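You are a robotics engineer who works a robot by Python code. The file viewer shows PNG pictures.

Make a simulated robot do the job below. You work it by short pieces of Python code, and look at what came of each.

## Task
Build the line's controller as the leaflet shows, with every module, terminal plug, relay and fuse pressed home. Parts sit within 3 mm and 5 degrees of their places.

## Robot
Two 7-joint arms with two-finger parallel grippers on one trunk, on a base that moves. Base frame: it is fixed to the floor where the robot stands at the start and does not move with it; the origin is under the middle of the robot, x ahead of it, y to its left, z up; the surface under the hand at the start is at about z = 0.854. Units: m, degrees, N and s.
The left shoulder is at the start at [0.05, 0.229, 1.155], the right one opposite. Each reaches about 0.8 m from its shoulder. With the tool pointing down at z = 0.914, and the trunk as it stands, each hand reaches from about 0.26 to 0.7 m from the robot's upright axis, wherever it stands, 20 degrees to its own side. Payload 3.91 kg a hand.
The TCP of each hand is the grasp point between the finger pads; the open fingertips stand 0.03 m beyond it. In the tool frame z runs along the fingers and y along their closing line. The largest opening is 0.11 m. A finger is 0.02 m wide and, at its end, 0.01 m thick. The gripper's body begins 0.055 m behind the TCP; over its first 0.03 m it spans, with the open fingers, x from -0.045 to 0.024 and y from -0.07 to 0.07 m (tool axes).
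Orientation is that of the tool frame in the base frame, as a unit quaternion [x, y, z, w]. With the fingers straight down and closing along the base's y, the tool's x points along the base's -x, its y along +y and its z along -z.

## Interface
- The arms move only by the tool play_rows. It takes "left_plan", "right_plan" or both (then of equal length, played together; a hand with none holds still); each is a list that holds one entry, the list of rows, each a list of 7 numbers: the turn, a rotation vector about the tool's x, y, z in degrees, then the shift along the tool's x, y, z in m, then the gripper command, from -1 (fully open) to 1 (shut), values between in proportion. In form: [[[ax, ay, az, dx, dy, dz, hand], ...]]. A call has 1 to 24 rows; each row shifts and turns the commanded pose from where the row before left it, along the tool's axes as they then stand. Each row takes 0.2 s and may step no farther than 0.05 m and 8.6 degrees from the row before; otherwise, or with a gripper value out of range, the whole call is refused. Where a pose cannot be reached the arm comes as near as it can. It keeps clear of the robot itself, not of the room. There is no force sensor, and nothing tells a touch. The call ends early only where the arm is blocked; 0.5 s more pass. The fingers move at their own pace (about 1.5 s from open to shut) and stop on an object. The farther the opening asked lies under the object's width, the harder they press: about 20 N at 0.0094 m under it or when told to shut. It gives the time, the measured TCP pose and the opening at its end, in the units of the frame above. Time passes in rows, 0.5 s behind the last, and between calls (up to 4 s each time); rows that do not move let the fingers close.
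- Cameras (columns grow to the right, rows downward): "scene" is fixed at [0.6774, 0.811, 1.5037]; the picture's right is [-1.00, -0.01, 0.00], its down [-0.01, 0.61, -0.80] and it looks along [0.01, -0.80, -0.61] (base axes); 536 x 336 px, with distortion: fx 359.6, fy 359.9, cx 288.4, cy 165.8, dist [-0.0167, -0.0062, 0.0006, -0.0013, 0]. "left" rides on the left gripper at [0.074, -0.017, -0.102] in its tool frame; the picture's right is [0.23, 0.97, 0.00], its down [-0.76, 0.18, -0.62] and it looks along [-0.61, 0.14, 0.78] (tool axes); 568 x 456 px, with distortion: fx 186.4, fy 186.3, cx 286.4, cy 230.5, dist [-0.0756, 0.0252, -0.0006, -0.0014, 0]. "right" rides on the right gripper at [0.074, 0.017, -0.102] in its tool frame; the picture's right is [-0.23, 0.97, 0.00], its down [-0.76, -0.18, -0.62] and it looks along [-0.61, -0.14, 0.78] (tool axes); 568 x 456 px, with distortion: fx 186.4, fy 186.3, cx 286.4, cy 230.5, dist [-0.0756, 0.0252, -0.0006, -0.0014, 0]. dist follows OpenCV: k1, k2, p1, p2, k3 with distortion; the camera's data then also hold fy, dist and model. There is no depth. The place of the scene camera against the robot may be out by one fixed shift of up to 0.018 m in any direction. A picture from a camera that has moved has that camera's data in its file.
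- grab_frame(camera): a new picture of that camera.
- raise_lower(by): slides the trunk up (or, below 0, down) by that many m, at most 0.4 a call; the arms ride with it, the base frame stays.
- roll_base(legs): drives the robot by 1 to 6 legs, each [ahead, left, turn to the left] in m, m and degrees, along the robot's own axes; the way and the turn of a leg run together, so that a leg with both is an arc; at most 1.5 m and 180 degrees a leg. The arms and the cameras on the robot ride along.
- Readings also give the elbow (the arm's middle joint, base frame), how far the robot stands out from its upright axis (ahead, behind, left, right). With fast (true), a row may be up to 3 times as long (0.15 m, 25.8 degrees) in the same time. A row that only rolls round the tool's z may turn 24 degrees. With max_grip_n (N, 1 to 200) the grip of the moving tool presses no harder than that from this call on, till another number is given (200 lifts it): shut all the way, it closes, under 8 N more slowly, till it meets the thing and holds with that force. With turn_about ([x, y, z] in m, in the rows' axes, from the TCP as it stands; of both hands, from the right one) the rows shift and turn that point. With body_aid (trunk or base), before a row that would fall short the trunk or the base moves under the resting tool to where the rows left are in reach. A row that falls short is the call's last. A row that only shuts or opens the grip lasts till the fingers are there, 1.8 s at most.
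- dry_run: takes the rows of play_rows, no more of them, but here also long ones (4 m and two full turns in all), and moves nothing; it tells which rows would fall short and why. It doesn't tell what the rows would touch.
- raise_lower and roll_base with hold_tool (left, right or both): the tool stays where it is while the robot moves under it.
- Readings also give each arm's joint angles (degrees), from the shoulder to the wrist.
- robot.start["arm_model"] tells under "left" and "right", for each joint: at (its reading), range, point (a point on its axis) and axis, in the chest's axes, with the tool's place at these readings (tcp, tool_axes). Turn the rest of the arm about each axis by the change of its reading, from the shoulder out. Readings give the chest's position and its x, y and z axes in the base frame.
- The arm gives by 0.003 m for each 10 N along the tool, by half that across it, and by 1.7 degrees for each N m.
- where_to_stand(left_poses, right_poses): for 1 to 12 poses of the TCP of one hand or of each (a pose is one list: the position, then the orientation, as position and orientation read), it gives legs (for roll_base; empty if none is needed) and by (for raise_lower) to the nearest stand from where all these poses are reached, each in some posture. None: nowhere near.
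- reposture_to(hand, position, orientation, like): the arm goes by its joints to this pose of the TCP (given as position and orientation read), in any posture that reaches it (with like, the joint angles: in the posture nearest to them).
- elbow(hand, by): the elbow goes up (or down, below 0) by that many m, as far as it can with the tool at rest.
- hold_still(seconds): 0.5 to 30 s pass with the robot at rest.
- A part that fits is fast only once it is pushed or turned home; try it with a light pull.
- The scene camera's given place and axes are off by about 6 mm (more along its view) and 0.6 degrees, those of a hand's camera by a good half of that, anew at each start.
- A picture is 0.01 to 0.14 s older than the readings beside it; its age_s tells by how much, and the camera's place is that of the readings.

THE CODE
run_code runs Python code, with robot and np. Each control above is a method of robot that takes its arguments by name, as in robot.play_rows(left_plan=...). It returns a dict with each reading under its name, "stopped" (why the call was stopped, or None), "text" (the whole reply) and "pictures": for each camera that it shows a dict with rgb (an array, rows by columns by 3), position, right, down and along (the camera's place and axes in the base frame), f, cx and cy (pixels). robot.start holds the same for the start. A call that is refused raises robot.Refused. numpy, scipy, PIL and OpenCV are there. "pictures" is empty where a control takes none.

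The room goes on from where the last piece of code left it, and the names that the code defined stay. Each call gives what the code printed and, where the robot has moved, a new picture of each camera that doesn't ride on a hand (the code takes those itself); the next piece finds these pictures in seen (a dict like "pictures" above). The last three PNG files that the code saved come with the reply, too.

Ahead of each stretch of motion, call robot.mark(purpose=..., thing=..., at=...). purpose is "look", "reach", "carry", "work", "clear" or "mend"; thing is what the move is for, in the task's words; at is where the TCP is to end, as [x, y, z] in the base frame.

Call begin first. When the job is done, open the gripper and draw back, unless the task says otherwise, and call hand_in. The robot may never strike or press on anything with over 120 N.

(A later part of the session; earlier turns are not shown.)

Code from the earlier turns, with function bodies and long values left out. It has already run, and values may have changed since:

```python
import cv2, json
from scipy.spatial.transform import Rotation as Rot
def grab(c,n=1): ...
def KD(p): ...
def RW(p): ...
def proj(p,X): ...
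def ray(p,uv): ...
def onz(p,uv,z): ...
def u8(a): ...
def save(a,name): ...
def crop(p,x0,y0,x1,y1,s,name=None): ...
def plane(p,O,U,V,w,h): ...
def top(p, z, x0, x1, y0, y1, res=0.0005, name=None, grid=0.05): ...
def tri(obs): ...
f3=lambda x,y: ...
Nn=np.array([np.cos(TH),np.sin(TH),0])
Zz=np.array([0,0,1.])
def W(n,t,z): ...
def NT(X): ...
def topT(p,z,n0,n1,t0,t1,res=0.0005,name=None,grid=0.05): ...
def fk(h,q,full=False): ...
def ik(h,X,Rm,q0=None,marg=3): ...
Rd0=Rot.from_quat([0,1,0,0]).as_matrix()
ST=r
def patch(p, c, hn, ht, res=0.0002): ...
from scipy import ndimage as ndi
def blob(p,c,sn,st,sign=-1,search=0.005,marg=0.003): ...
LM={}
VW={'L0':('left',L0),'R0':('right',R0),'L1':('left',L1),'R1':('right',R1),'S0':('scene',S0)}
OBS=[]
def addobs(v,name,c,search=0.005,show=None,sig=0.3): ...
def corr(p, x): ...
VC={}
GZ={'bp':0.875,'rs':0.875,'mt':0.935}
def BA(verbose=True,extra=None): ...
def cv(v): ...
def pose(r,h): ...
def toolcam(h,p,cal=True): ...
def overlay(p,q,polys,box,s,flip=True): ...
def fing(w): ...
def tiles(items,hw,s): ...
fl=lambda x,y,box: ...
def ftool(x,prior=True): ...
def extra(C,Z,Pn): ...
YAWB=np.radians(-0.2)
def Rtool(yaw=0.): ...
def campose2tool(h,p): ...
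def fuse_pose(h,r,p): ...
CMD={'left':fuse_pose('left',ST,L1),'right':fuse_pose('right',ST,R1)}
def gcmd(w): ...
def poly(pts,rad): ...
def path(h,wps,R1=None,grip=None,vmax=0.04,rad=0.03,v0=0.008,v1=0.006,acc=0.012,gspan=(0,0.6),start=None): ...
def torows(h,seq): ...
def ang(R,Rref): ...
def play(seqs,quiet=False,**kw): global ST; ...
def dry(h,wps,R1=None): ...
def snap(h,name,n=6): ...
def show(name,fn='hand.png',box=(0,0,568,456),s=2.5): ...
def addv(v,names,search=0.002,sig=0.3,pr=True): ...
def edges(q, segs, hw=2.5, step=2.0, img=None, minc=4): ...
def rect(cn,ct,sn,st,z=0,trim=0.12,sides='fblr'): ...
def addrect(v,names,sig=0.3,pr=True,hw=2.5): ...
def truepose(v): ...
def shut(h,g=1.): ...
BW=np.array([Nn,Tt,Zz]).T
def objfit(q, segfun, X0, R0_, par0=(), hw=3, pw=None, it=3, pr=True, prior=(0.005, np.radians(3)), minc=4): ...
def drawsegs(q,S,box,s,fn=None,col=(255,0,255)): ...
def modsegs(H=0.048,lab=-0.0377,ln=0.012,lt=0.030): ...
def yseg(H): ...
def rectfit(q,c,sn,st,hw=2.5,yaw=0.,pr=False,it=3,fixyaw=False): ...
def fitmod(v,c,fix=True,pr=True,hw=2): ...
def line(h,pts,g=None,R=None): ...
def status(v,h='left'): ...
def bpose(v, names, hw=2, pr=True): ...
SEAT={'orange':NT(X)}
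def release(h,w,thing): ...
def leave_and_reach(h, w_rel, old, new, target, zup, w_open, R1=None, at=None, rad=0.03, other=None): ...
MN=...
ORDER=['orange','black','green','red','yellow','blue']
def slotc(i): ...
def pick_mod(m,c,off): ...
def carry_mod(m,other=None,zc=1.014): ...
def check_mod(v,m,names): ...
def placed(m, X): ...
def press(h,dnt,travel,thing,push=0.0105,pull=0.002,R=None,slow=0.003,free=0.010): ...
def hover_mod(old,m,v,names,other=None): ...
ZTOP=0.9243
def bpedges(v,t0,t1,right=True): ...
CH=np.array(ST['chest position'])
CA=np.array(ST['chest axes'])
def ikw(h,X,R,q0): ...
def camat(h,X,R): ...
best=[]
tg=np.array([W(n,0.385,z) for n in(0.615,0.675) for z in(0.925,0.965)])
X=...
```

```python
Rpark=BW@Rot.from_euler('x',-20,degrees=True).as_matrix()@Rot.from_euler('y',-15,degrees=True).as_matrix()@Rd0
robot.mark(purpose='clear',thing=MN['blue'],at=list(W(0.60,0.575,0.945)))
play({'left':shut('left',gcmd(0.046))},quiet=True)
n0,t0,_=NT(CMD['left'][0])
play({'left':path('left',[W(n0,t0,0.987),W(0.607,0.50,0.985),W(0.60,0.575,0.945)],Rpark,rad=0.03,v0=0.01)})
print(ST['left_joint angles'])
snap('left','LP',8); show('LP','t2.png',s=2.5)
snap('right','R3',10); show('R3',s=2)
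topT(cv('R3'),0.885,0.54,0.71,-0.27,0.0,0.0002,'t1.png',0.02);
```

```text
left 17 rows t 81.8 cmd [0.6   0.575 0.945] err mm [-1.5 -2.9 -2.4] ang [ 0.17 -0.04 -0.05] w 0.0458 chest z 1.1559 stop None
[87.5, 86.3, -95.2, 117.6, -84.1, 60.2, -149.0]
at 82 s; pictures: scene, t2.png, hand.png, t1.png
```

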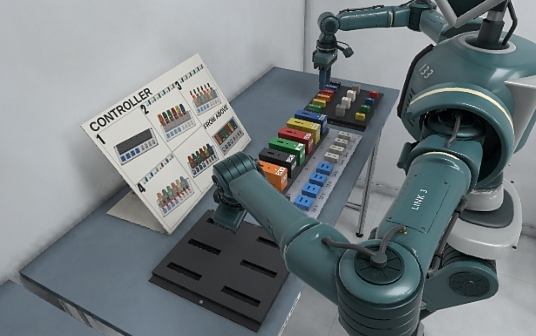

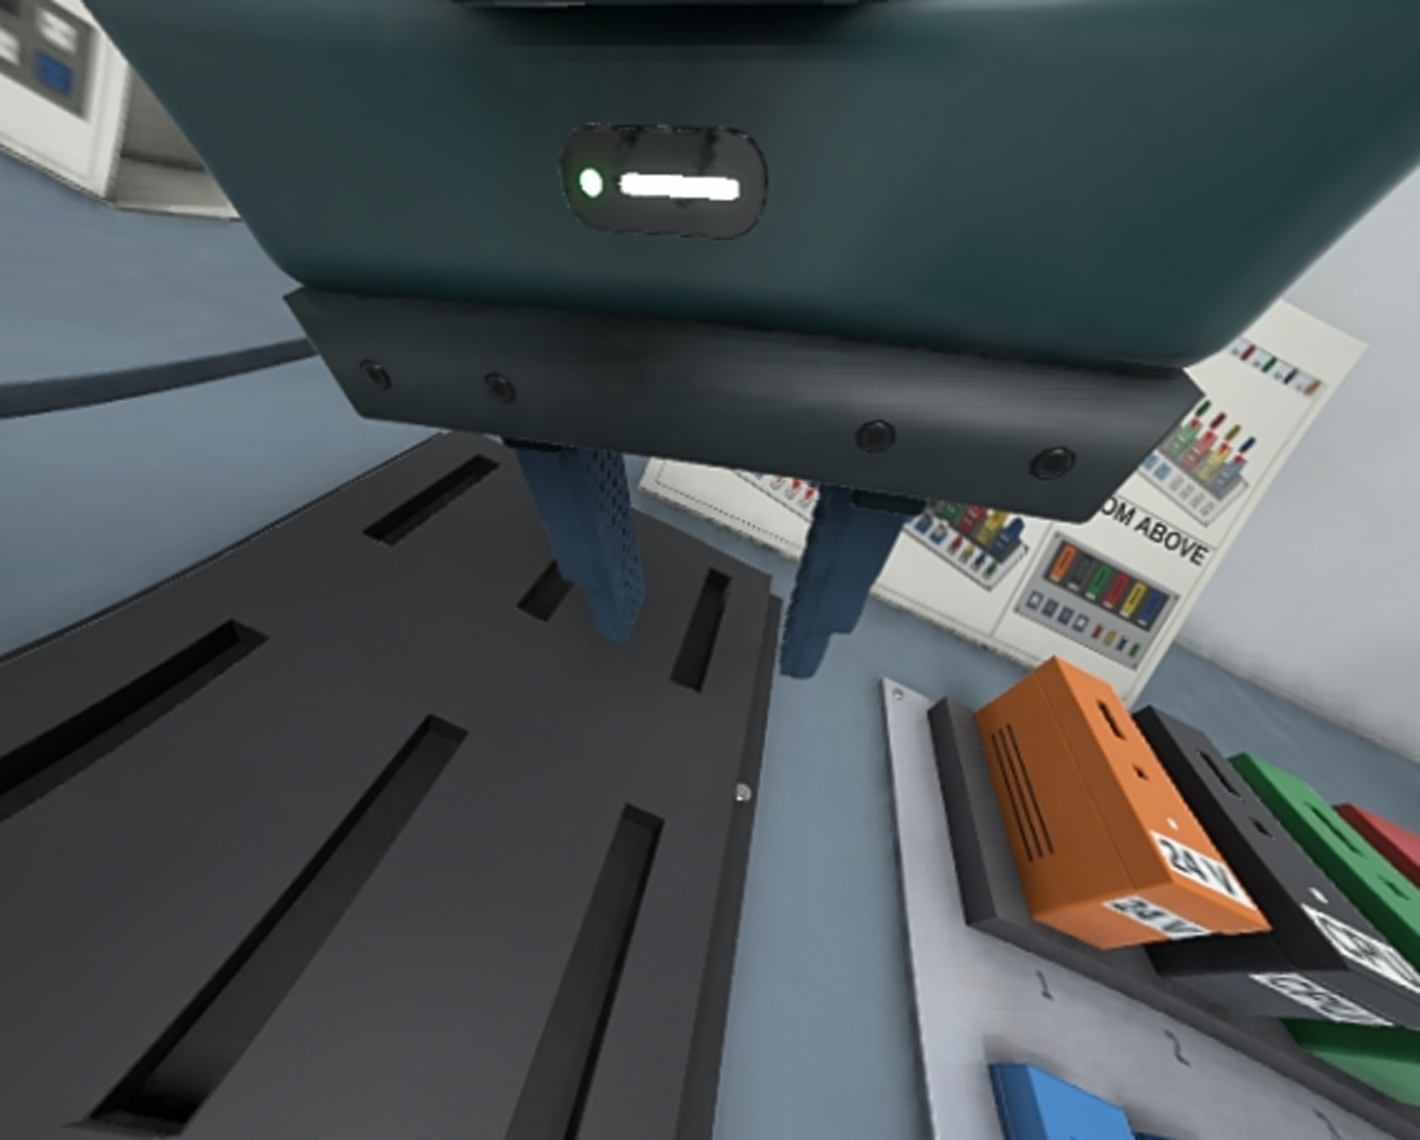

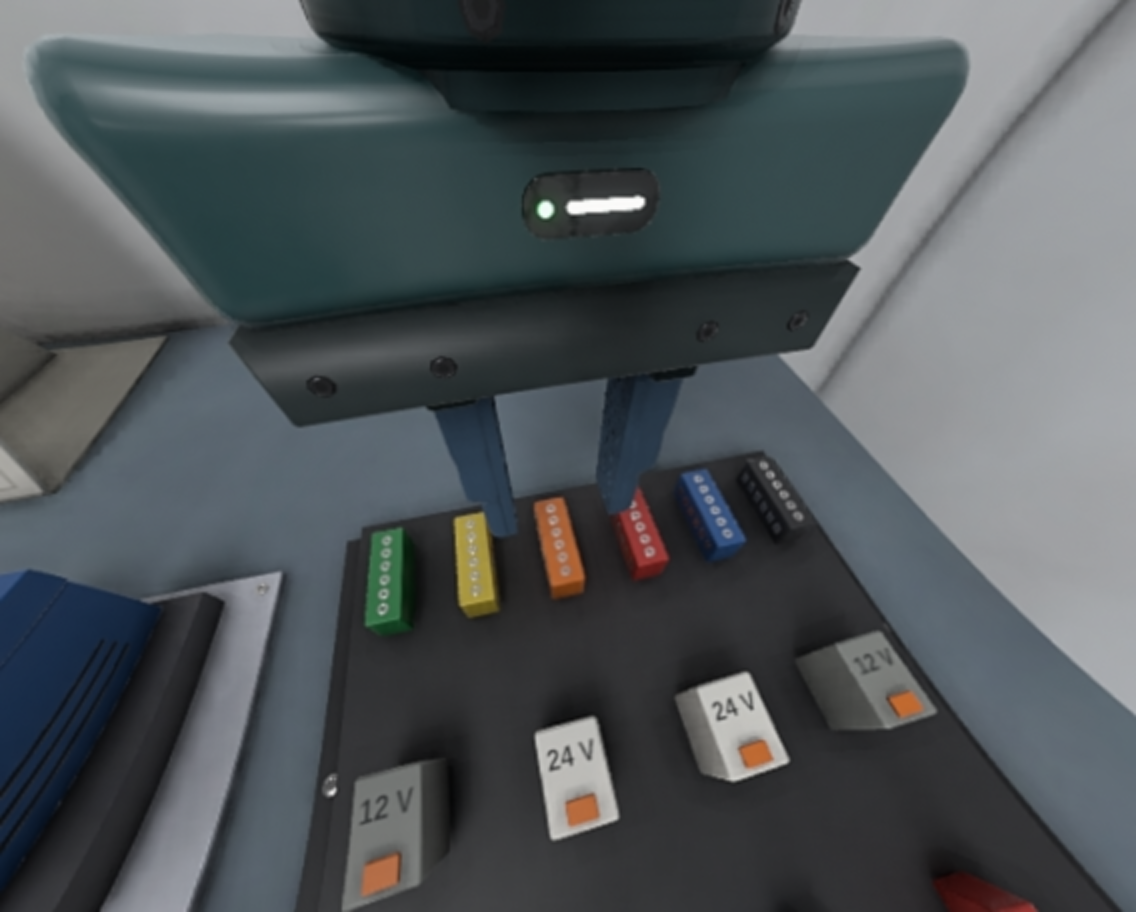

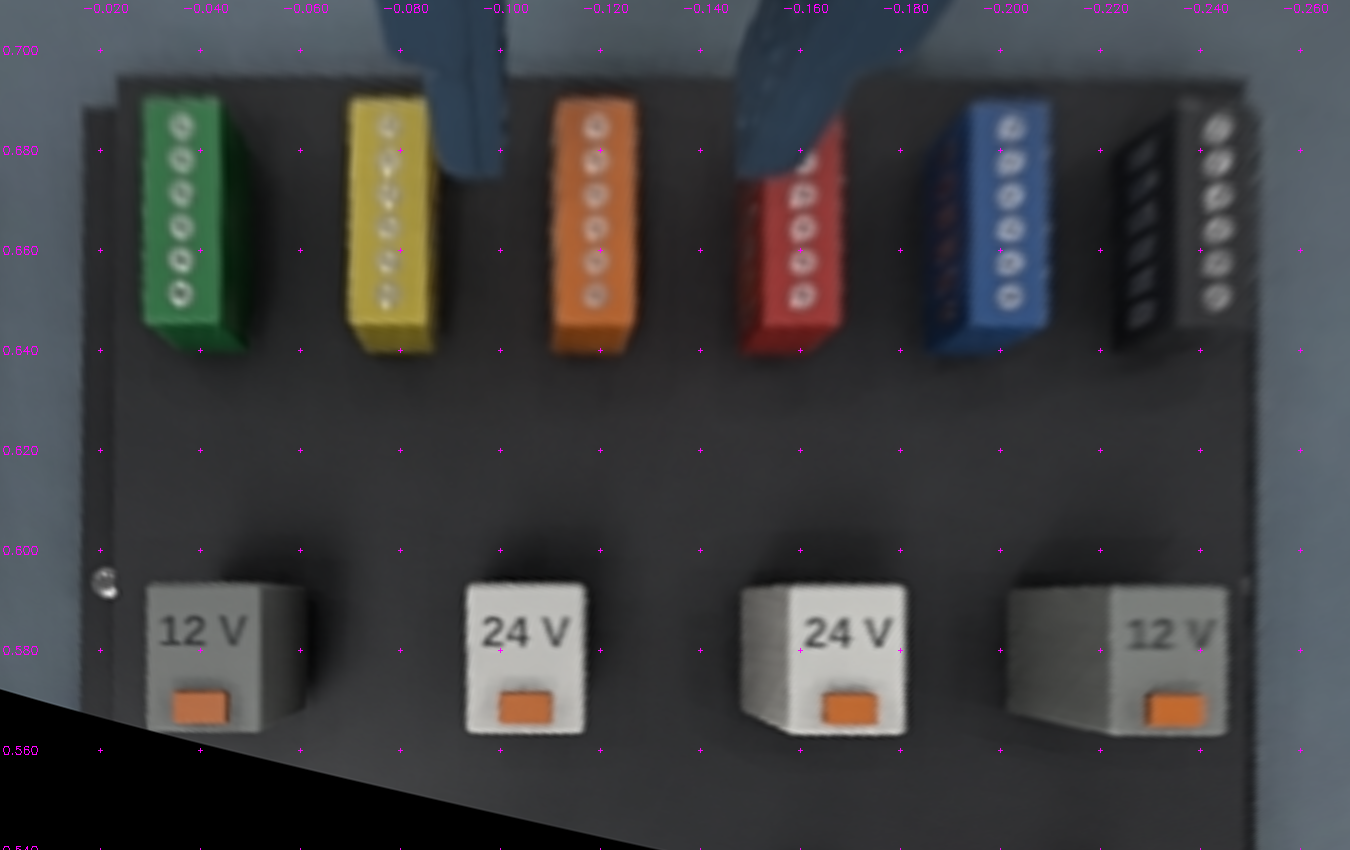

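```python
PL=['green','yellow','orange','red','blue','black']
GZ.update(pg=0.883,rl=0.898,fu=0.885)
for i,m in enumerate(PL): LM['pg_'+m]=dict(c=np.array([0.6687,-0.0353-0.042*i,0.883]),s=(0.046,0.016),sg=1,g='pg')
for i in range(4): LM[f'rl{i}']=dict(c=np.array([0.5795,-0.0455-0.06*i,0.898]),s=(0.028,0.022),sg=1,g='rl')
FU=['yellow','green','blue','red']
for i,m in enumerate(FU): LM['fu_'+m]=dict(c=np.array([0.5103,-0.0437-0.06*i,0.885]),s=(0.030,0.014),sg=1,g='fu')
addrect('R3',['pg_green','pg_yellow','pg_orange','pg_blue','pg_black','rl1','rl2','rl3'],hw=2.5)
addrect('R2',['pg_green','pg_yellow','pg_orange','pg_blue','pg_black','rl1','rl2','rl3','slot6'],hw=2.5)
for v in('R0','R1'): addrect(v,['pg_green','pg_yellow','pg_orange','pg_blue','rl0','rl1','rl2','rl3']+['fu_'+m for m in FU],hw=1.5,sig=0.4)
addrect('L24',['pg_green','pg_yellow','pg_orange'],hw=2.5); addrect('L21',['pg_green'],hw=2.5)
BA(extra=extra)
for k in LM:
    if LM[k]['g'] in('pg','rl','fu'): print(k,np.round(LM[k]['c'],4))
```

```text
pg_green [ 0.1 -0.2] [45.8 15.7]; pg_yellow [0. 0.] [45.8 15.8]; pg_orange [-0.1  0.3] [45.9 16.7]; pg_blue [-0.5  0.3] [45.6 15.9]; pg_black [-0.3  0.1] [45.9 16.7]; rl1 [-0.2  0.6] [27.7 21.7]; rl2 [-0.5  1.3] [27.7 21.5]; rl3 [-0.7  2. ] [27.6 21.6]; 
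pg_green [ 0.  -0.2] [45.6 15.7]; pg_yellow [-0.  0.] [45.6 15.8]; pg_orange [-0.2  0.3] [45.9 16.7]; pg_blue [-0.5  0.3] [45.8 15.9]; pg_black [-0.4  0.1] [45.7 16.8]; rl1 [-0.3  0.7] [27.7 21.7]; rl2 [-0.5  1.3] [27.7 21.5]; rl3 [-0.8  2. ] [27.6 21.6]; slot6 [-1.2 -0.2] [32.4  6.1]; 
pg_green [ 0.6 -0.2] [42.8 16.1]; pg_yellow [1.  0.7] [45.7 17.3]; pg_orange [0.6 1. ] [44.8 18.4]; pg_blue [0.3 0.9] [43.4 15.5]; rl0 [0.5 0.6] [28.1 22.3]; rl1 [0.1 1.5] [29.1 23.6]; rl2 [0.1 1. ] [28.7 22. ]; rl3 [0.3 1.4] [27.4 21.9]; fu_yellow [-0.1 -1.1] [30.  13.8]; fu_green [-0.3 -0.1] [29.9 13.3]; fu_blue [-0.7 -0.1] [30.2 12.4]; fu_red [-0.6  0.3] [29.8 12.5]; 
pg_green [1.2 0.7] [44.5 18.3]; pg_yellow [ 0.8 -0. ] [46.5 16.5]; pg_orange [0.8 0. ] [46.4 16.5]; pg_blue [ 0.3 -0.2] [44.  15.4]; rl0 [-0.3  0.7] [29.2 22.2]; rl1 [-0.6  0.9] [29.5 22.4]; rl2 [-0.6  1.2] [29.3 22.4]; rl3 [-0.6  1.3] [28.4 22.2]; fu_yellow [ 0.2 -0.3] [30.6 14.2]; fu_green [-0.2 -0.3] [29.9 12.4]; fu_blue [-0.4  0.2] [30.1 12.2]; fu_red [-0.6  0.4] [30.4 12.8]; 
pg_green [-0.2  0.7] [42.5 15.7]; pg_yellow [1.  1.1] [45.6 15.9]; pg_orange [0.9 1.4] [45.2 15.6]; 
pg_green [1.6 2.2] [46.2 15.8]; 
L0 15 rms 0.14 bad [] dpose [-0.11  0.06  0.03] [ 0.22  0.27 -0.01]
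L1 34 rms 0.11 bad [] dpose [ 0.02 -0.01 -0.06] [-0.53 -0.37  0.06]
L11 8 rms 0.11 bad [] dpose [ 0.05 -0.02  0.07] [ 0.17 -0.53 -0.37]
L12 11 rms 0.15 bad [] dpose [-0.   -0.04  0.05] [-0.04  0.22 -0.14]
L15 11 rms 0.18 bad [] dpose [ 0.1  -0.03 -0.  ] [-0.46 -0.76 -0.53]
L18 11 rms 0.18 bad [] dpose [ 0.03 -0.   -0.  ] [ 0.34 -0.16 -0.17]
L2 9 rms 0.08 bad [] dpose [-0.   -0.05 -0.03] [-0.64  0.27 -0.14]
L21 7 rms 0.22 bad [] dpose [0.02 0.01 0.03] [ 0.18  0.04 -0.54]
L24 5 rms 0.39 bad [('pg_green', [0.6, 1.1])] dpose [-0.03 -0.06 -0.02] [-0.17 -0.25  0.8 ]
L3 5 rms 0.05 bad [] dpose [-0.03 -0.01 -0.01] [-0.11  0.27  0.27]
L4 11 rms 0.12 bad [] dpose [0.   0.1  0.03] [ 1.07 -0.43  0.47]
L5 11 rms 0.22 bad [('slot5', [0.8, -0.0])] dpose [-0.09 -0.06  0.02] [-0.09  0.68  0.33]
R0 25 rms 0.13 bad [] dpose [-0.   -0.09 -0.  ] [-0.15 -0.08 -0.06]
R1 28 rms 0.13 bad [] dpose [ 0.02  0.09 -0.03] [ 0.28  0.21 -0.09]
R2 9 rms 0.04 bad [] dpose [-0.04  0.    0.03] [0.1  0.33 0.05]
R3 8 rms 0.03 bad [] dpose [-0.04  0.01  0.01] [0.11 0.28 0.04]
S0 31 rms 0.11 bad [] dpose [-0.02 -0.01  0.01] [0.01 0.02 0.03]
left [-0.33 -0.24  0.21] [ 2.1 -2.4  5. ] sd [0.09 0.05 0.04] [0.2 0.5 0.9]
right [-0.19  0.01 -0.14] [-1.6 -1.3 -3.4] sd [0.1  0.08 0.06] [0.2 0.5 0.9]
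scene [-0.7  -0.26  0.24] [ 6.8 11.5 16.9] sd [0.15 0.14 0.16] [2.  2.  1.7]
{'bp': np.float64(0.869), 'fu': np.float64(0.8827), 'mt': np.float64(0.9168), 'pg': np.float64(0.8816), 'rl': np.float64(0.8969), 'rs': np.float64(0.8691)} [0.001  0.0018 0.0009 0.001  0.0013 0.001 ]
pg_green [ 0.67   -0.0348  0.8816]
pg_yellow [ 0.6699 -0.077   0.8816]
pg_orange [ 0.6698 -0.119   0.8816]
pg_red [ 0.6687 -0.1613  0.883 ]
pg_blue [ 0.6693 -0.2038  0.8816]
pg_black [ 0.6693 -0.2464  0.8816]
rl0 [ 0.5795 -0.0448  0.8969]
rl1 [ 0.5796 -0.1047  0.8969]
rl2 [ 0.5793 -0.1645  0.8969]
rl3 [ 0.579  -0.2243  0.8969]
fu_yellow [ 0.5103 -0.0444  0.8827]
fu_green [ 0.51   -0.1043  0.8827]
fu_blue [ 0.5097 -0.1644  0.8827]
fu_red [ 0.5096 -0.2243  0.8827]
at 82 s; pictures: none, as the robot has not moved
```

```python
OBS[:]=[o for o in OBS if not(o[0]=='L24' and o[1]=='pg_green')]; BA(False,extra=extra)
LM['pg_red']['c']=(LM['pg_orange']['c']+LM['pg_blue']['c'])/2
RB=BW@Rot.from_euler('z',YAWB).as_matrix()
def boxsegs(sn,st,H,side=0,back=True):
    a,b=sn/2,st/2; S=rect(0,0,sn,st,sides='fblr' if back else 'flr')+[([-a,-b*.8,-H],[-a,b*.8,-H])]
    if side: S+=[([-a*.9,side*b,-H],[a*.9,side*b,-H])]
    return S
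for v,m,sd in(('R3','blue',1),('R3','green',-1),('R3','orange',0),('L24','yellow',1),('L24','orange',1),('L21','green',1)):
    X,R,par,S=objfit(cv(v),lambda H:boxsegs(0.046,0.016,H,sd),W(*LM['pg_'+m]['c']),RB,(0.019,),prior=([0.002,0.002,0.0002],np.radians([0.01,0.01,1])),hw=2,minc=2)
for v,k,sd in(('R3','rl2',1),('R3','rl3',1)):
    X,R,par,S=objfit(cv(v),lambda H:rect(0,0,0.028,0.022)+[([-0.011,0.011,-H],[0.011,0.011,-H])],W(*LM[k]['c']),RB,(0.034,),prior=([0.002,0.002,0.0002],np.radians([0.01,0.01,1])),hw=2,minc=2)
for v in('R2','R3'):
    X,R=truepose(v); print(v,np.round(NT(X-CMD['right'][0])*1e3,2),np.round(NT(ang(R,Rtool())),2))
print(np.round(LM['pg_orange']['c'],4))
dry('right',[W(0.67,-0.119,0.897),W(0.67,-0.119,0.99),W(0.646,0.385,0.99),W(0.646,0.385,0.945),W(0.646,0.385,0.99),W(0.669,-0.246,0.99),W(0.669,-0.246,0.897),W(0.58,-0.105,0.99),W(0.525,0.406,0.97),W(0.525,0.406,0.90),W(0.51,-0.224,0.96),W(0.51,-0.224,0.895)])
```

```text
fit d [ 0.01 -0.02 -0.01] deg [ 0.   -0.   -0.14] par [19.03] sd [0.12 0.14 0.19] [0.01 0.01 0.43] [0.54] n [ 7  5 20 20  7 14] med [0.1, 0.0, -0.0, 0.0, -0.1, 0.3]
 fit d [-0.15 -0.09  0.05] deg [-0.   -0.    0.12] par [18.91] sd [0.12 0.11 0.2 ] [0.01 0.01 0.37] [0.57] n [ 9  8 23 23  8 18] med [0.1, -0.1, -0.1, 0.1, -0.1, -0.1]
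 fit d [-0.27  0.04  0.43] deg [-0.   -0.   -0.14] par [18.7] sd [0.22 0.12 0.51] [0.01 0.01 0.47] [0.51] n [ 8  7 21 21  8] med [0.1, -0.2, 0.4, -0.4, 0.0]
 fit d [ 0.17 -0.11 -0.06] deg [ 0.  -0.  -0.2] par [18.9] sd [0.15 0.21 0.2 ] [0.01 0.01 0.33] [0.16] n [10  8 23 24  9 25] med [0.0, 0.1, -0.1, -0.0, -0.1, 0.0]
 fit d [ 0.39 -0.34 -0.26] deg [0.   0.   0.03] par [19.11] sd [0.23 0.44 0.35] [0.01 0.01 0.33] [0.14] n [11  9 28 31 11 29] med [-0.1, 0.2, -0.1, 0.1, -0.1, 0.1]
 fit d [0.27 0.14 0.19] deg [ 0.   -0.   -0.03] par [19.02] sd [0.2  0.33 0.29] [0.01 0.01 0.37] [0.19] n [11  8 25 26 10 27] med [0.1, -0.3, -0.0, 0.0, 0.0, -0.0]
 fit d [-0.05 -0.17 -0.43] deg [ 0.   -0.    0.06] par [32.41] sd [0.05 0.16 0.37] [0.01 0.01 0.33] [0.45] n [15 14 25 25 21] med [-0.1, 0.1, -0.2, 0.2, 0.0]
 fit d [ 0.01 -0.25 -0.32] deg [ 0.   -0.   -0.09] par [32.34] sd [0.06 0.27 0.35] [0.01 0.01 0.36] [0.25] n [14 12 25 25 21] med [-0.1, 0.1, -0.1, 0.1, 0.0]
R2 [-1.01 -0.35  0.02] [ 0.07  0.04 -0.1 ]
R3 [-1.06 -0.32 -0.  ] [ 0.07  0.05 -0.09]
[ 0.6698 -0.1191  0.8816]
every row is in reach
at 82 s; pictures: scene
```

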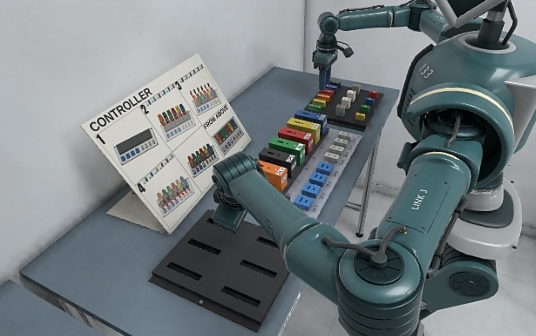

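```python
def grip_at(h,X,w,thing=None):
    seq=path(h,[X],grip=gcmd(w),vmax=0.02,gspan=(0,1)); seq.append((seq[-1][0],seq[-1][1],1.))
    return play({h:seq})
robot.mark(purpose='reach',thing='orange terminal plug',at=list(W(0.6703,-0.1188,0.8966)))
r=grip_at('right',W(0.6703,-0.1188,0.8966),0.028)
snap('right','R4',8); show('R4','t1.png',box=(150,100,450,290),s=4)
assert 0.013<r['right_grip_width']<0.018
c=slotc(1)
robot.mark(purpose='carry',thing='orange terminal plug',at=list(W(c[0]+0.0115,c[1],0.959)))
play({'right':path('right',[W(0.6703,-0.1188,0.995),W(c[0]+0.0115,c[1],0.995),W(c[0]+0.0115,c[1],0.975)],rad=0.04,v0=0.006)})
snap('right','R5',10); show('R5',s=2.5); snap('left','LP2',10); show('LP2','t2.png',box=(20,120,200,260),s=8)
```

```text
right 6 rows t 83.8 cmd [ 0.6703 -0.1188  0.8966] err mm [ 0.3 -0.3 -1. ] ang [0.11 0.02 0.06] w 0.0149 chest z 1.1559 stop None
right 19 rows t 87.9 cmd [0.6459 0.3851 0.975 ] err mm [-0.1  0.9  0.6] ang [0.11 0.02 0.06] w 0.0149 chest z 1.1573 stop None
at 88 s; pictures: scene, t1.png, hand.png, t2.png
```

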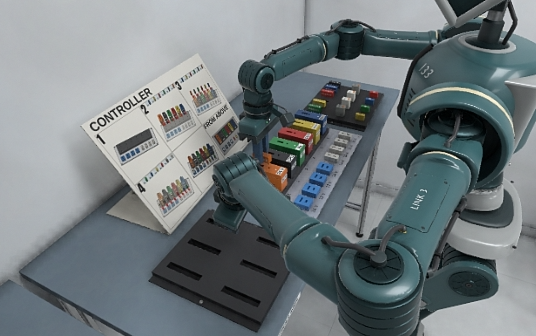

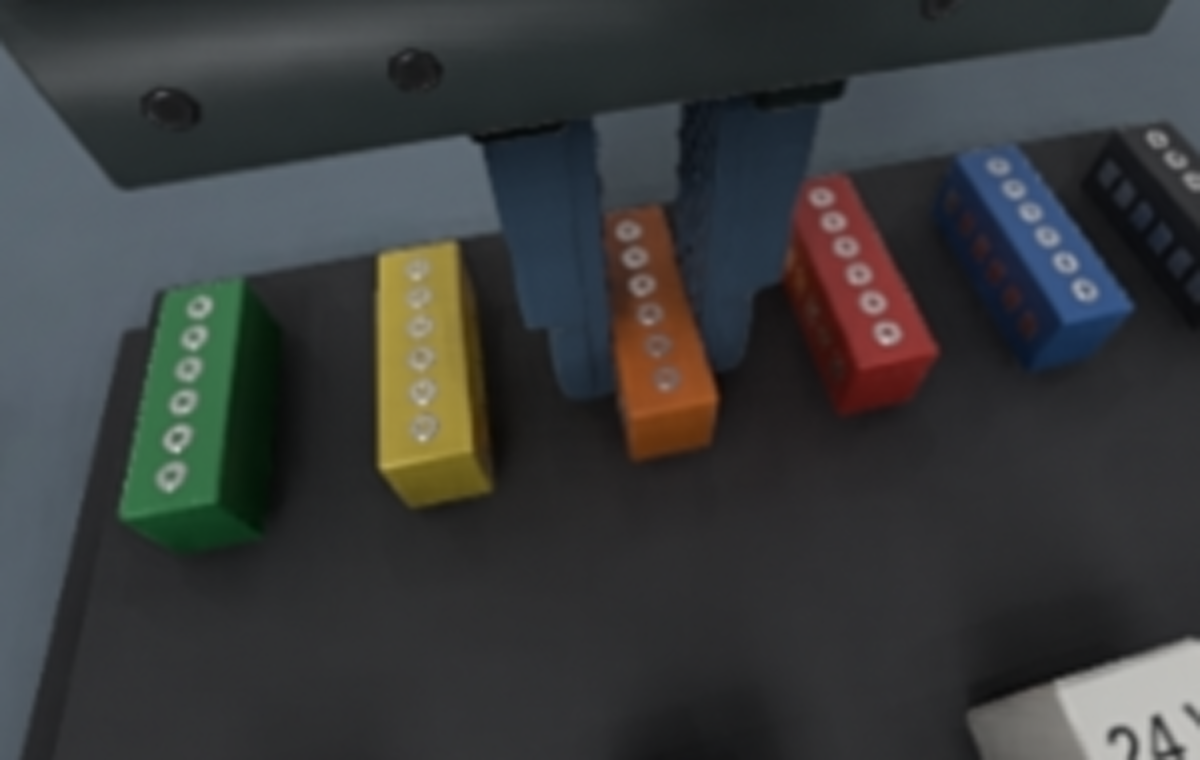

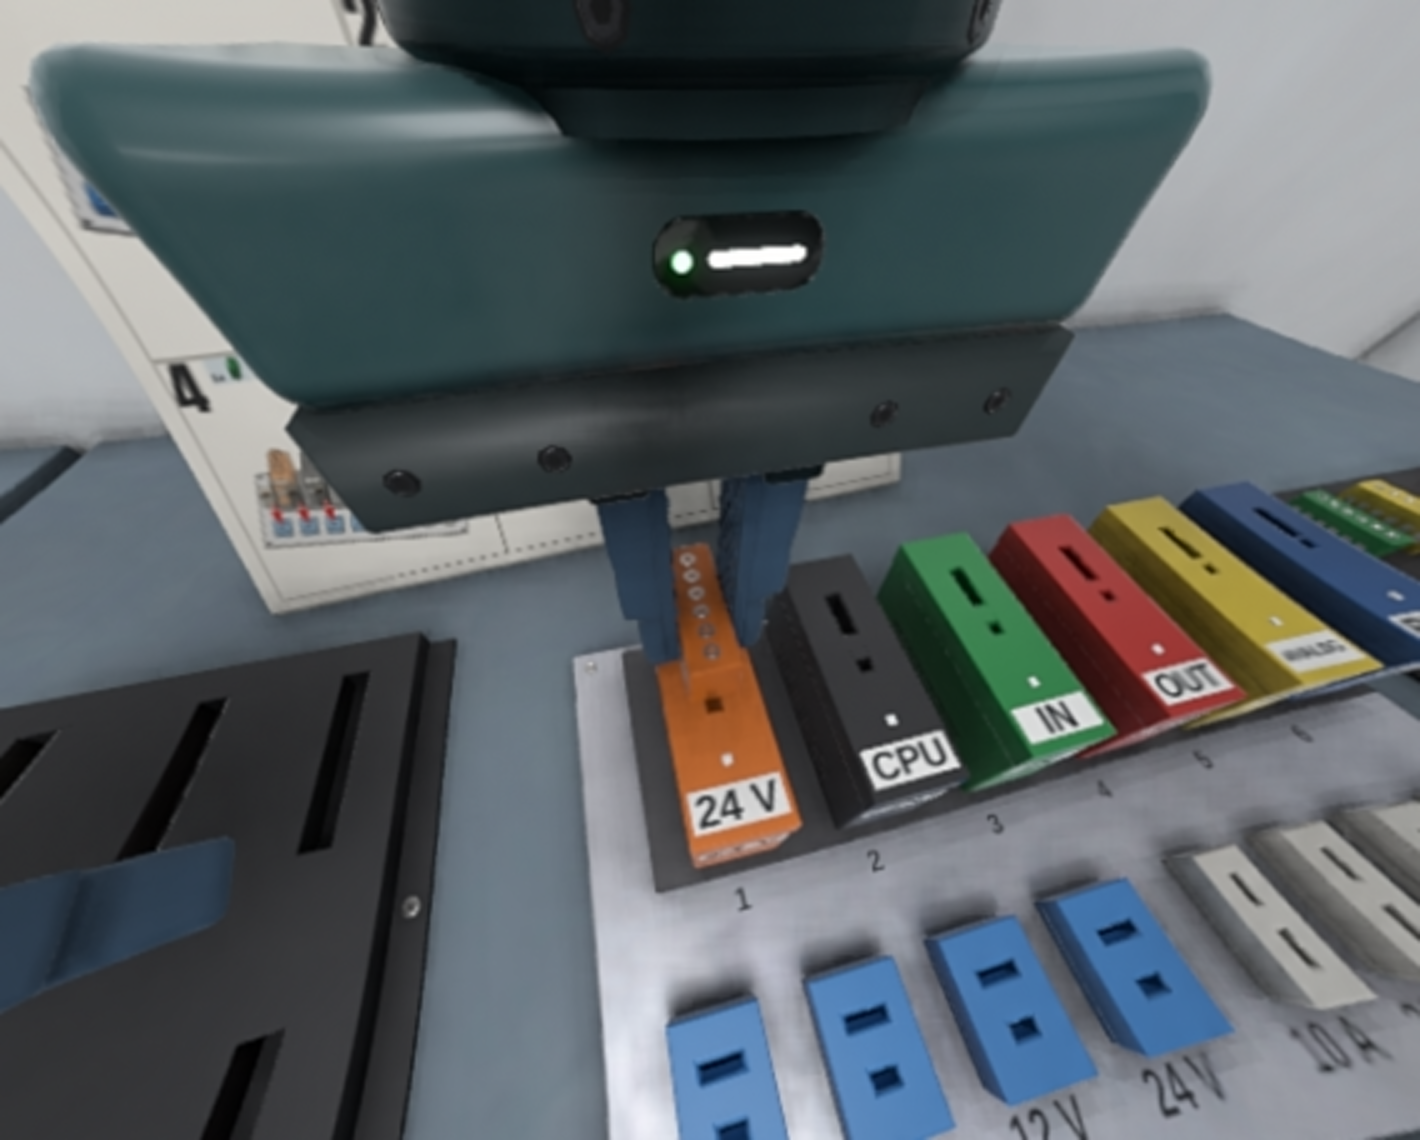

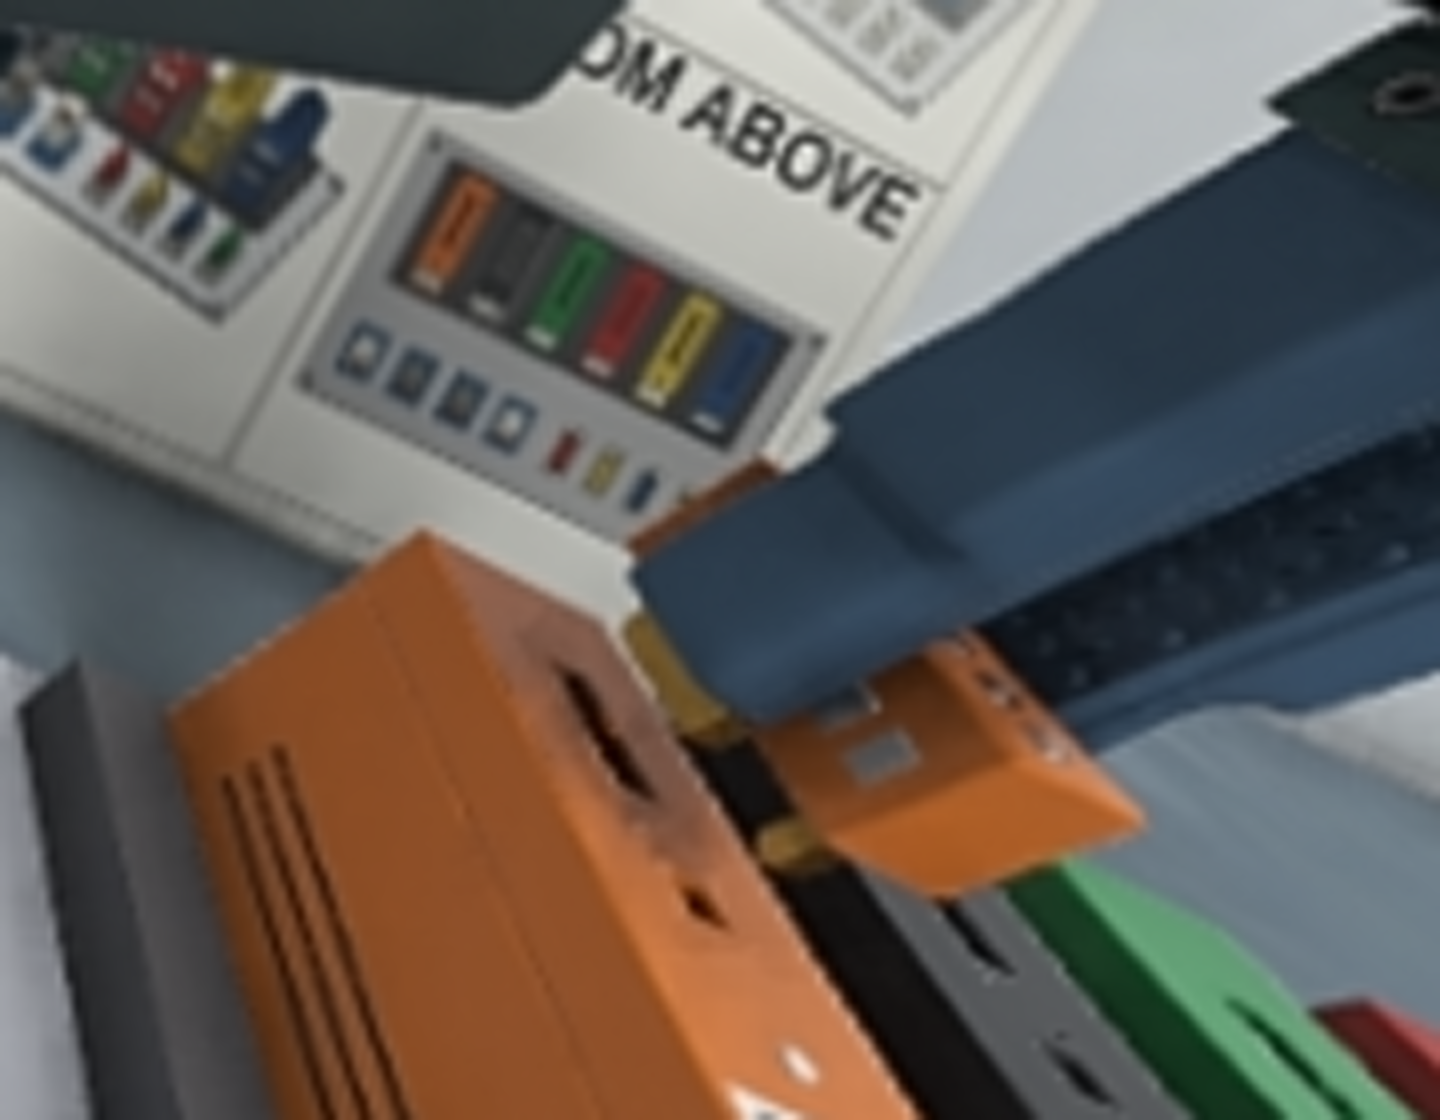

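```python
KEYN={'orange':-0.0052,'black':-0.003,'green':-0.0008,'red':0.0015,'yellow':0.0037,'blue':0.006}
GZ['pt']=0.9243
for i,m in enumerate(ORDER):
    c=slotc(i+1)+[0.0003,0,0]; c[2]=0.9243
    LM['pl_'+m]=dict(c=c+[-0.0243,0,0],s=(0.0036,0.0036),sg=1,g='pt'); LM['pb_'+m]=dict(c=c+[-0.0379,0,0],s=(0.0121,0.0303),sg=1,g='pt')
    LM['ps_'+m]=dict(c=c+[0.020,0,0],s=(0.0186,0.006),sg=-1,g='pt'); LM['pk_'+m]=dict(c=c+[KEYN[m],0,0],s=(0.005,0.005),sg=-1,g='pt',marg=0.0015)
addv('R5',['pl_orange','pl_black','pl_green','pl_red','pl_yellow','pk_orange','pk_black','pk_green','pk_red','ps_black','ps_green','ps_red','ra1','ra2','rb2','ra3','rb3','ra4','rb4'],search=0.003)
for v,ms in(('L12',['orange']),('L15',['orange','black']),('L18',['orange','black','green']),('L21',['black','green','red']),('L24',['green','red','yellow'])):
    addv(v,['pl_'+m for m in ms]+['pk_'+m for m in ms]+['ps_'+m for m in ms[:-1]],pr=False)
BA(extra=extra)
for m in ORDER[:5]: print(m,[np.round(LM[a+m]['c']-slotc(ORDER.index(m)+1),4) for a in('pl_','pk_','ps_')])
def side(q,t,n0,n1,z0,z1,res=0.0001,name=None,gain=1.3,grid=0.005):
    w=int((n1-n0)/res); h=int((z1-z0)/res); a=u8(plane(q,W(n1,t,z1),-res*Nn,-res*Zz,w,h)*gain).copy()
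    for n in np.arange(np.ceil(n0/grid)*grid,n1,grid):
        c=int(round((n1-n)/res)); cv2.putText(a,f'{n*1e3:.0f}',(c-12,12),0,0.4,(0,255,255),1)
        for z in np.arange(np.ceil(z0/grid)*grid,z1,grid): cv2.drawMarker(a,(c,int(round((z1-z)/res))),(0,255,255),0,5,1)
    for z in np.arange(np.ceil(z0/grid)*grid,z1,grid): cv2.putText(a,f'{z*1e3:.0f}',(2,int(round((z1-z)/res))+4),0,0.4,(0,255,255),1)
    if name: save(a,name)
    return a
addv('LP2',['pl_orange','pk_orange','ps_orange','ps_black','pk_black','pl_black'],search=0.004); BA(False,extra=extra)
side(cv('LP2'),0.3851,0.60,0.69,0.912,0.968,0.00006,'t1.png')
topT(cv('R5'),0.96,0.60,0.68,0.35,0.42,0.00008,'t2.png',0.005)
Xt,Rt=truepose('R5'); print(np.round(NT(Xt),4),np.round(NT(ang(Rt,Rtool())),2))
```

```text
pl_orange [-1.8  0.2] 117 0.98; pl_black [-2.1  0.5] 144 0.96; pl_green [-1.8  0.8] 124 1.01; pl_red [-1.9  1.4] 120 1.15; pl_yellow [-2.1  1.5] 81 1.23; pk_orange [-2.  0.] 78 1.21; pk_black [-2.2  0.7] 44 1.05; pk_green [-2.   1.2] 73 1.02; pk_red [-2.1  1.8] 67 1.04; ps_black [-2.5  0.5] 52 1.01; ps_green [-2.1  1.1] 98 0.98; ps_red [-2.2  1.8] 100 1.05; ra1 [-1.1  0.2] 107 0.91; ra2 [-1.2  0.2] 102 0.89; rb2 [-0.9  0.1] 115 0.85; ra3 [-1.1  0.2] 91 0.83; rb3 [-1.   0.3] 100 0.81; ra4 [-1.2  0.5] 88 0.86; rb4 [-0.9  0.4] 87 0.85; 
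L0 15 rms 0.14 bad [] dpose [-0.05  0.06  0.03] [0.2  0.09 0.02]
L1 34 rms 0.11 bad [] dpose [ 0.06 -0.01 -0.05] [-0.54 -0.48  0.  ]
L11 8 rms 0.1 bad [] dpose [ 0.06 -0.02  0.07] [ 0.14 -0.6  -0.41]
L12 13 rms 0.15 bad [] dpose [ 0.02 -0.03  0.06] [-0.15  0.23 -0.1 ]
L15 16 rms 0.18 bad [] dpose [ 0.06 -0.01 -0.01] [-0.47 -0.92 -0.6 ]
L18 19 rms 0.17 bad [] dpose [ 0.02 -0.01 -0.02] [ 0.43 -0.23 -0.13]
L2 9 rms 0.08 bad [] dpose [ 0.01 -0.04 -0.03] [-0.58  0.23 -0.18]
L21 15 rms 0.16 bad [] dpose [-0.01  0.01  0.01] [ 0.28 -0.08 -0.51]
L24 12 rms 0.19 bad [] dpose [-0.08 -0.07 -0.03] [-0.06 -0.52  0.82]
L3 5 rms 0.05 bad [] dpose [-0.03 -0.01 -0.01] [-0.06  0.27  0.29]
L4 11 rms 0.11 bad [] dpose [0.03 0.1  0.03] [ 1.1  -0.46  0.39]
L5 11 rms 0.24 bad [('slot5', [0.9, -0.0])] dpose [-0.07 -0.06  0.02] [-0.08  0.67  0.34]
R0 25 rms 0.14 bad [] dpose [ 0.02 -0.11 -0.02] [-0.14 -0.18  0.01]
R1 28 rms 0.12 bad [] dpose [ 0.04  0.1  -0.04] [ 0.27  0.13 -0.11]
R2 9 rms 0.05 bad [] dpose [-0.05 -0.    0.03] [0.11 0.4  0.07]
R3 8 rms 0.04 bad [] dpose [-0.04  0.01  0.02] [0.12 0.36 0.04]
R5 19 rms 0.22 bad [] dpose [-0.08  0.02  0.  ] [0.18 1.08 0.01]
S0 31 rms 0.11 bad [] dpose [-0.02 -0.01  0.01] [0.01 0.02 0.03]
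left [-0.44 -0.24  0.19] [ 2.1 -2.6  4.9] sd [0.08 0.05 0.04] [0.2 0.5 0.9]
right [-0.26  0.02 -0.14] [-1.6 -1.4 -3.5] sd [0.09 0.07 0.05] [0.2 0.5 0.9]
scene [-0.7  -0.28  0.25] [ 7.2 11.4 16.8] sd [0.15 0.14 0.16] [1.9 2.  1.7]
{'bp': np.float64(0.869), 'fu': np.float64(0.8826), 'mt': np.float64(0.9168), 'pg': np.float64(0.8816), 'pt': np.float64(0.9237), 'rl': np.float64(0.897), 'rs': np.float64(0.8689)} [0.0009 0.0018 0.0009 0.001  0.0009 0.0013 0.0009]
orange [array([-0.0243,  0.0003,  0.0548]), array([-0.0054, -0.0003,  0.0548]), array([ 0.0196, -0.0008,  0.0548])]
black [array([-0.0246,  0.0004,  0.0548]), array([-0.0031, -0.0002,  0.0548]), array([ 0.0196, -0.0003,  0.0548])]
green [array([-0.0242,  0.0003,  0.0548]), array([-0.0007, -0.0003,  0.0548]), array([ 0.02  , -0.0002,  0.0548])]
red [array([-0.0244,  0.0002,  0.0548]), array([ 0.0014, -0.0001,  0.0548]), array([ 0.0199, -0.0001,  0.0548])]
yellow [array([-0.0247,  0.0002,  0.0548]), array([0.0034, 0.    , 0.0548]), array([0.0202, 0.    , 0.0553])]
pl_orange [ 1.7 -2.7] 96 1.16; pk_orange [ 1.3 -1.3] 84 1.08; ps_orange [ 1.9 -1.2] 84 1.13; ps_black [-2.9 -2.5] 48 0.63; pk_black [ 1.5 -1.5] 54 1.18; pl_black [ 1.7 -3.3] 117 1.12; 
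[0.6467 0.3864 0.9759] [ 0.04  0.05 -0.05]
at 88 s; pictures: t1.png, t2.png
```

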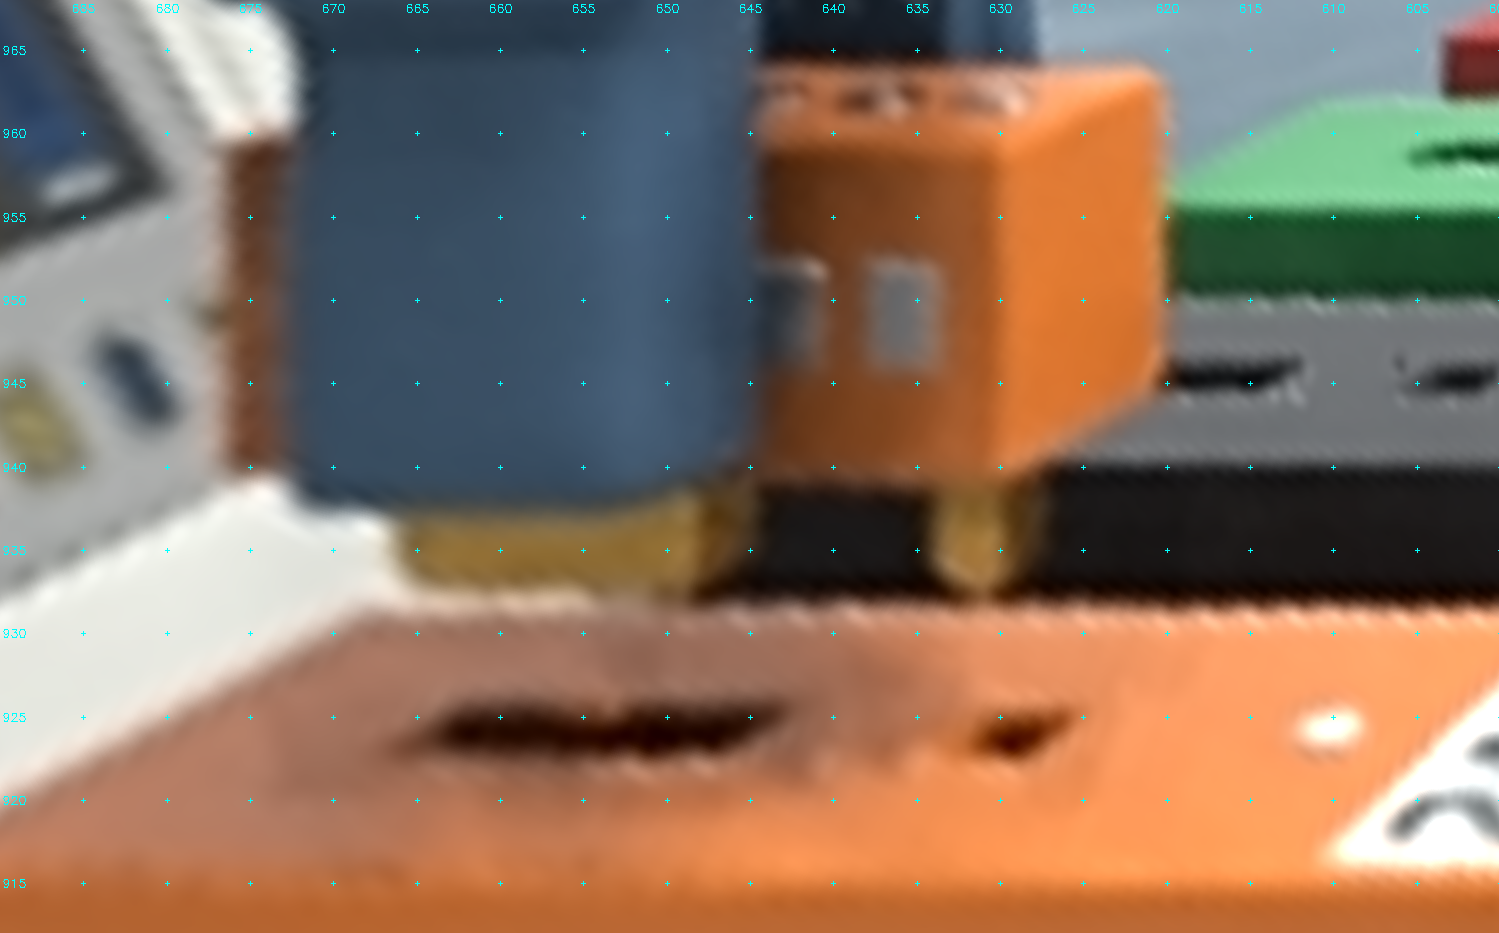

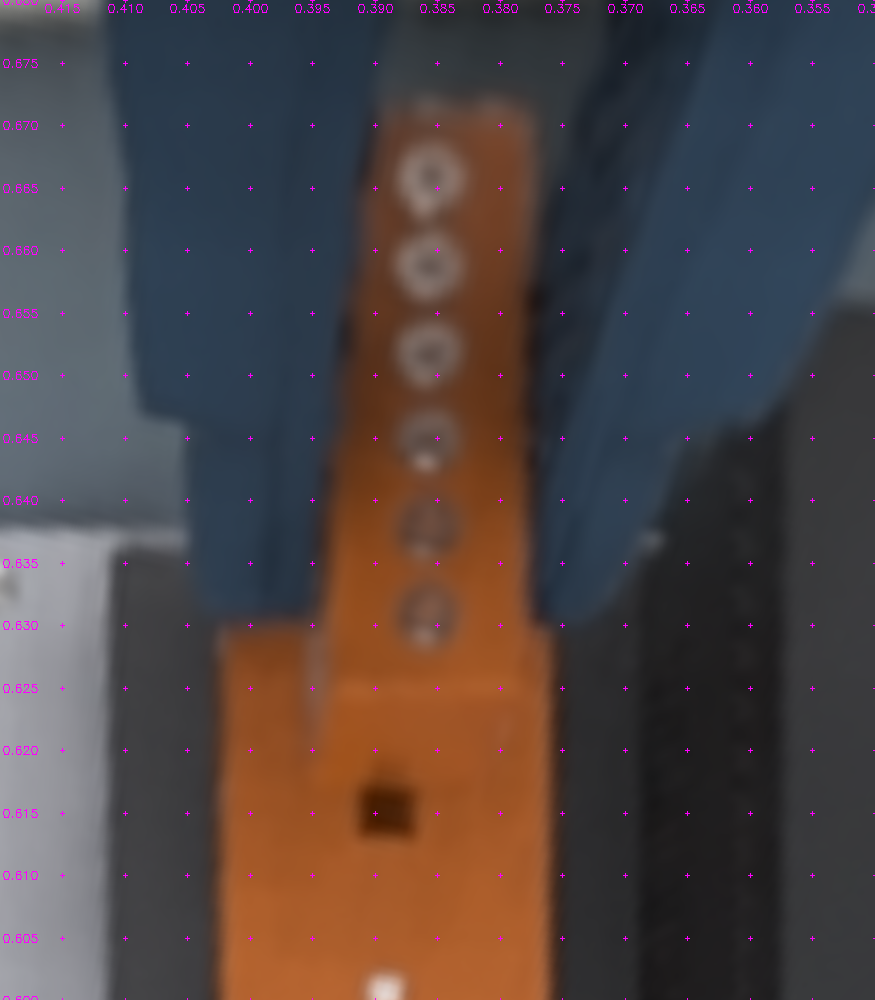

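```python
OBS[:]=[o for o in OBS if o[0]!='LP2']; BA(False,extra=extra)
def inhand(v,segs,z,x0=0.,pr=True,sz=0.0004,hw=2,minc=2):
    h,p=VW[v]; q=toolcam(h,p); R0_=np.diag([-1.,1,-1])
    X,R,_,S=objfit(q,lambda:segs,np.array([x0,0,z]),R0_,prior=([0.002,0.0002,sz],np.radians([0.1,0.7,0.15])),hw=hw,pr=pr,minc=minc)
    return X,R,S,q
def plugsegs():
    a,b,H=0.023,0.008,0.019
    return [([-a,-b*.8,0],[-a,b*.8,0]),([a,-b*.8,0],[a,b*.3,0]),([-a*.95,-b,0],[a*.9,-b,0]),([-a*.95,b,0],[-0.012,b,0]),([-a,-b*.8,-H],[-a,b*.8,-H])]
def screws(q,X,R,pr=True):
    res=0.0001; ns=np.arange(-0.026,0.026,res); ts=np.arange(-0.005,0.005,res)
    a=plane(q,X+R@[ns[0],ts[0],0.0003],R@[0,res,0],R@[res,0,0],len(ts),len(ns)); g=a.min(2)/(a.max(2)+20)*0+a.min(2)
    g=g/ndi.uniform_filter1d(g.mean(1),70)[:,None]-1
    def sc(x):
        T=sum(np.exp(-((np.hypot(ns[:,None]-x[0]-(k-2.5)*x[2],ts[None]-x[1])-0.0016)/0.0007)**2) for k in range(6)); T=T-T.mean(1,keepdims=True)*0-T.mean()
        return -(T*g).sum()/np.linalg.norm(T)
    from scipy.optimize import minimize
    s=minimize(lambda y:sc(y*1e-3),[0,0,6.9],method='Nelder-Mead',options=dict(initial_simplex=[[0,0,6.9],[.5,0,6.9],[0,.5,6.9],[0,0,7.0]],xatol=0.01))
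    if pr: print(' screws',np.round(s.x,2))
    return s.x*1e-3
Xg,Rg=bpose('R4',['pg_green','pg_yellow','pg_red','pg_blue'])
print('by the tray',np.round((W(*LM['pg_orange']['c'])-Xg)@Rg,4))
for m in('green','blue'): screws(cv('R4'),W(*LM['pg_'+m]['c']),RB)
for v in('R4','R5'):
    X,R,S,q=inhand(v,plugsegs(),0.015); print(v,np.round(X,4)); screws(q,X,R)
Xt,Rt=truepose('R5'); print('plug',np.round(NT(Xt+Rt@X),4),'holes',np.round(LM['ps_orange']['c'],4),np.round(LM['pk_orange']['c'],4),np.round(LM['pl_orange']['c'],4))
```

```text
R4 2 rms 1.48 tool [ 0.667  -0.1208  0.8942] -cmd [-3.26 -1.96 -2.45] ang [ 0.14  0.19 -0.05]
by the tray [-0.0029  0.0016  0.0125]
 screws [ 2.79 -2.68  6.76]
 screws [2.96 0.21 6.74]
 fit d [ 0.22 -0.24  0.3 ] deg [ 0.   -0.7  -0.05] par [] sd [0.17 0.1  0.35] [0.1  0.28 0.15] [] n [12  6 31  6 10] med [0.0, -0.2, -0.1, -0.1, -0.0]
R4 [-0.0002 -0.0002  0.0147]
 screws [ 0.22 -0.22  6.84]
 fit d [ 0.75 -0.35  0.95] deg [0.   0.96 0.01] par [] sd [0.33 0.12 0.58] [0.1  0.5  0.14] [] n [ 9  6 29  8 11] med [-0.3, -0.3, 0.3, -0.3, 0.3]
R5 [-0.0008 -0.0003  0.014 ]
 screws [-0.74 -0.07  6.97]
plug [0.6474 0.3861 0.9618] holes [0.6541 0.3843 0.9238] [0.6291 0.3848 0.9238] [0.6101 0.3854 0.9238]
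at 88 s; pictures: none, as the robot has not moved
```

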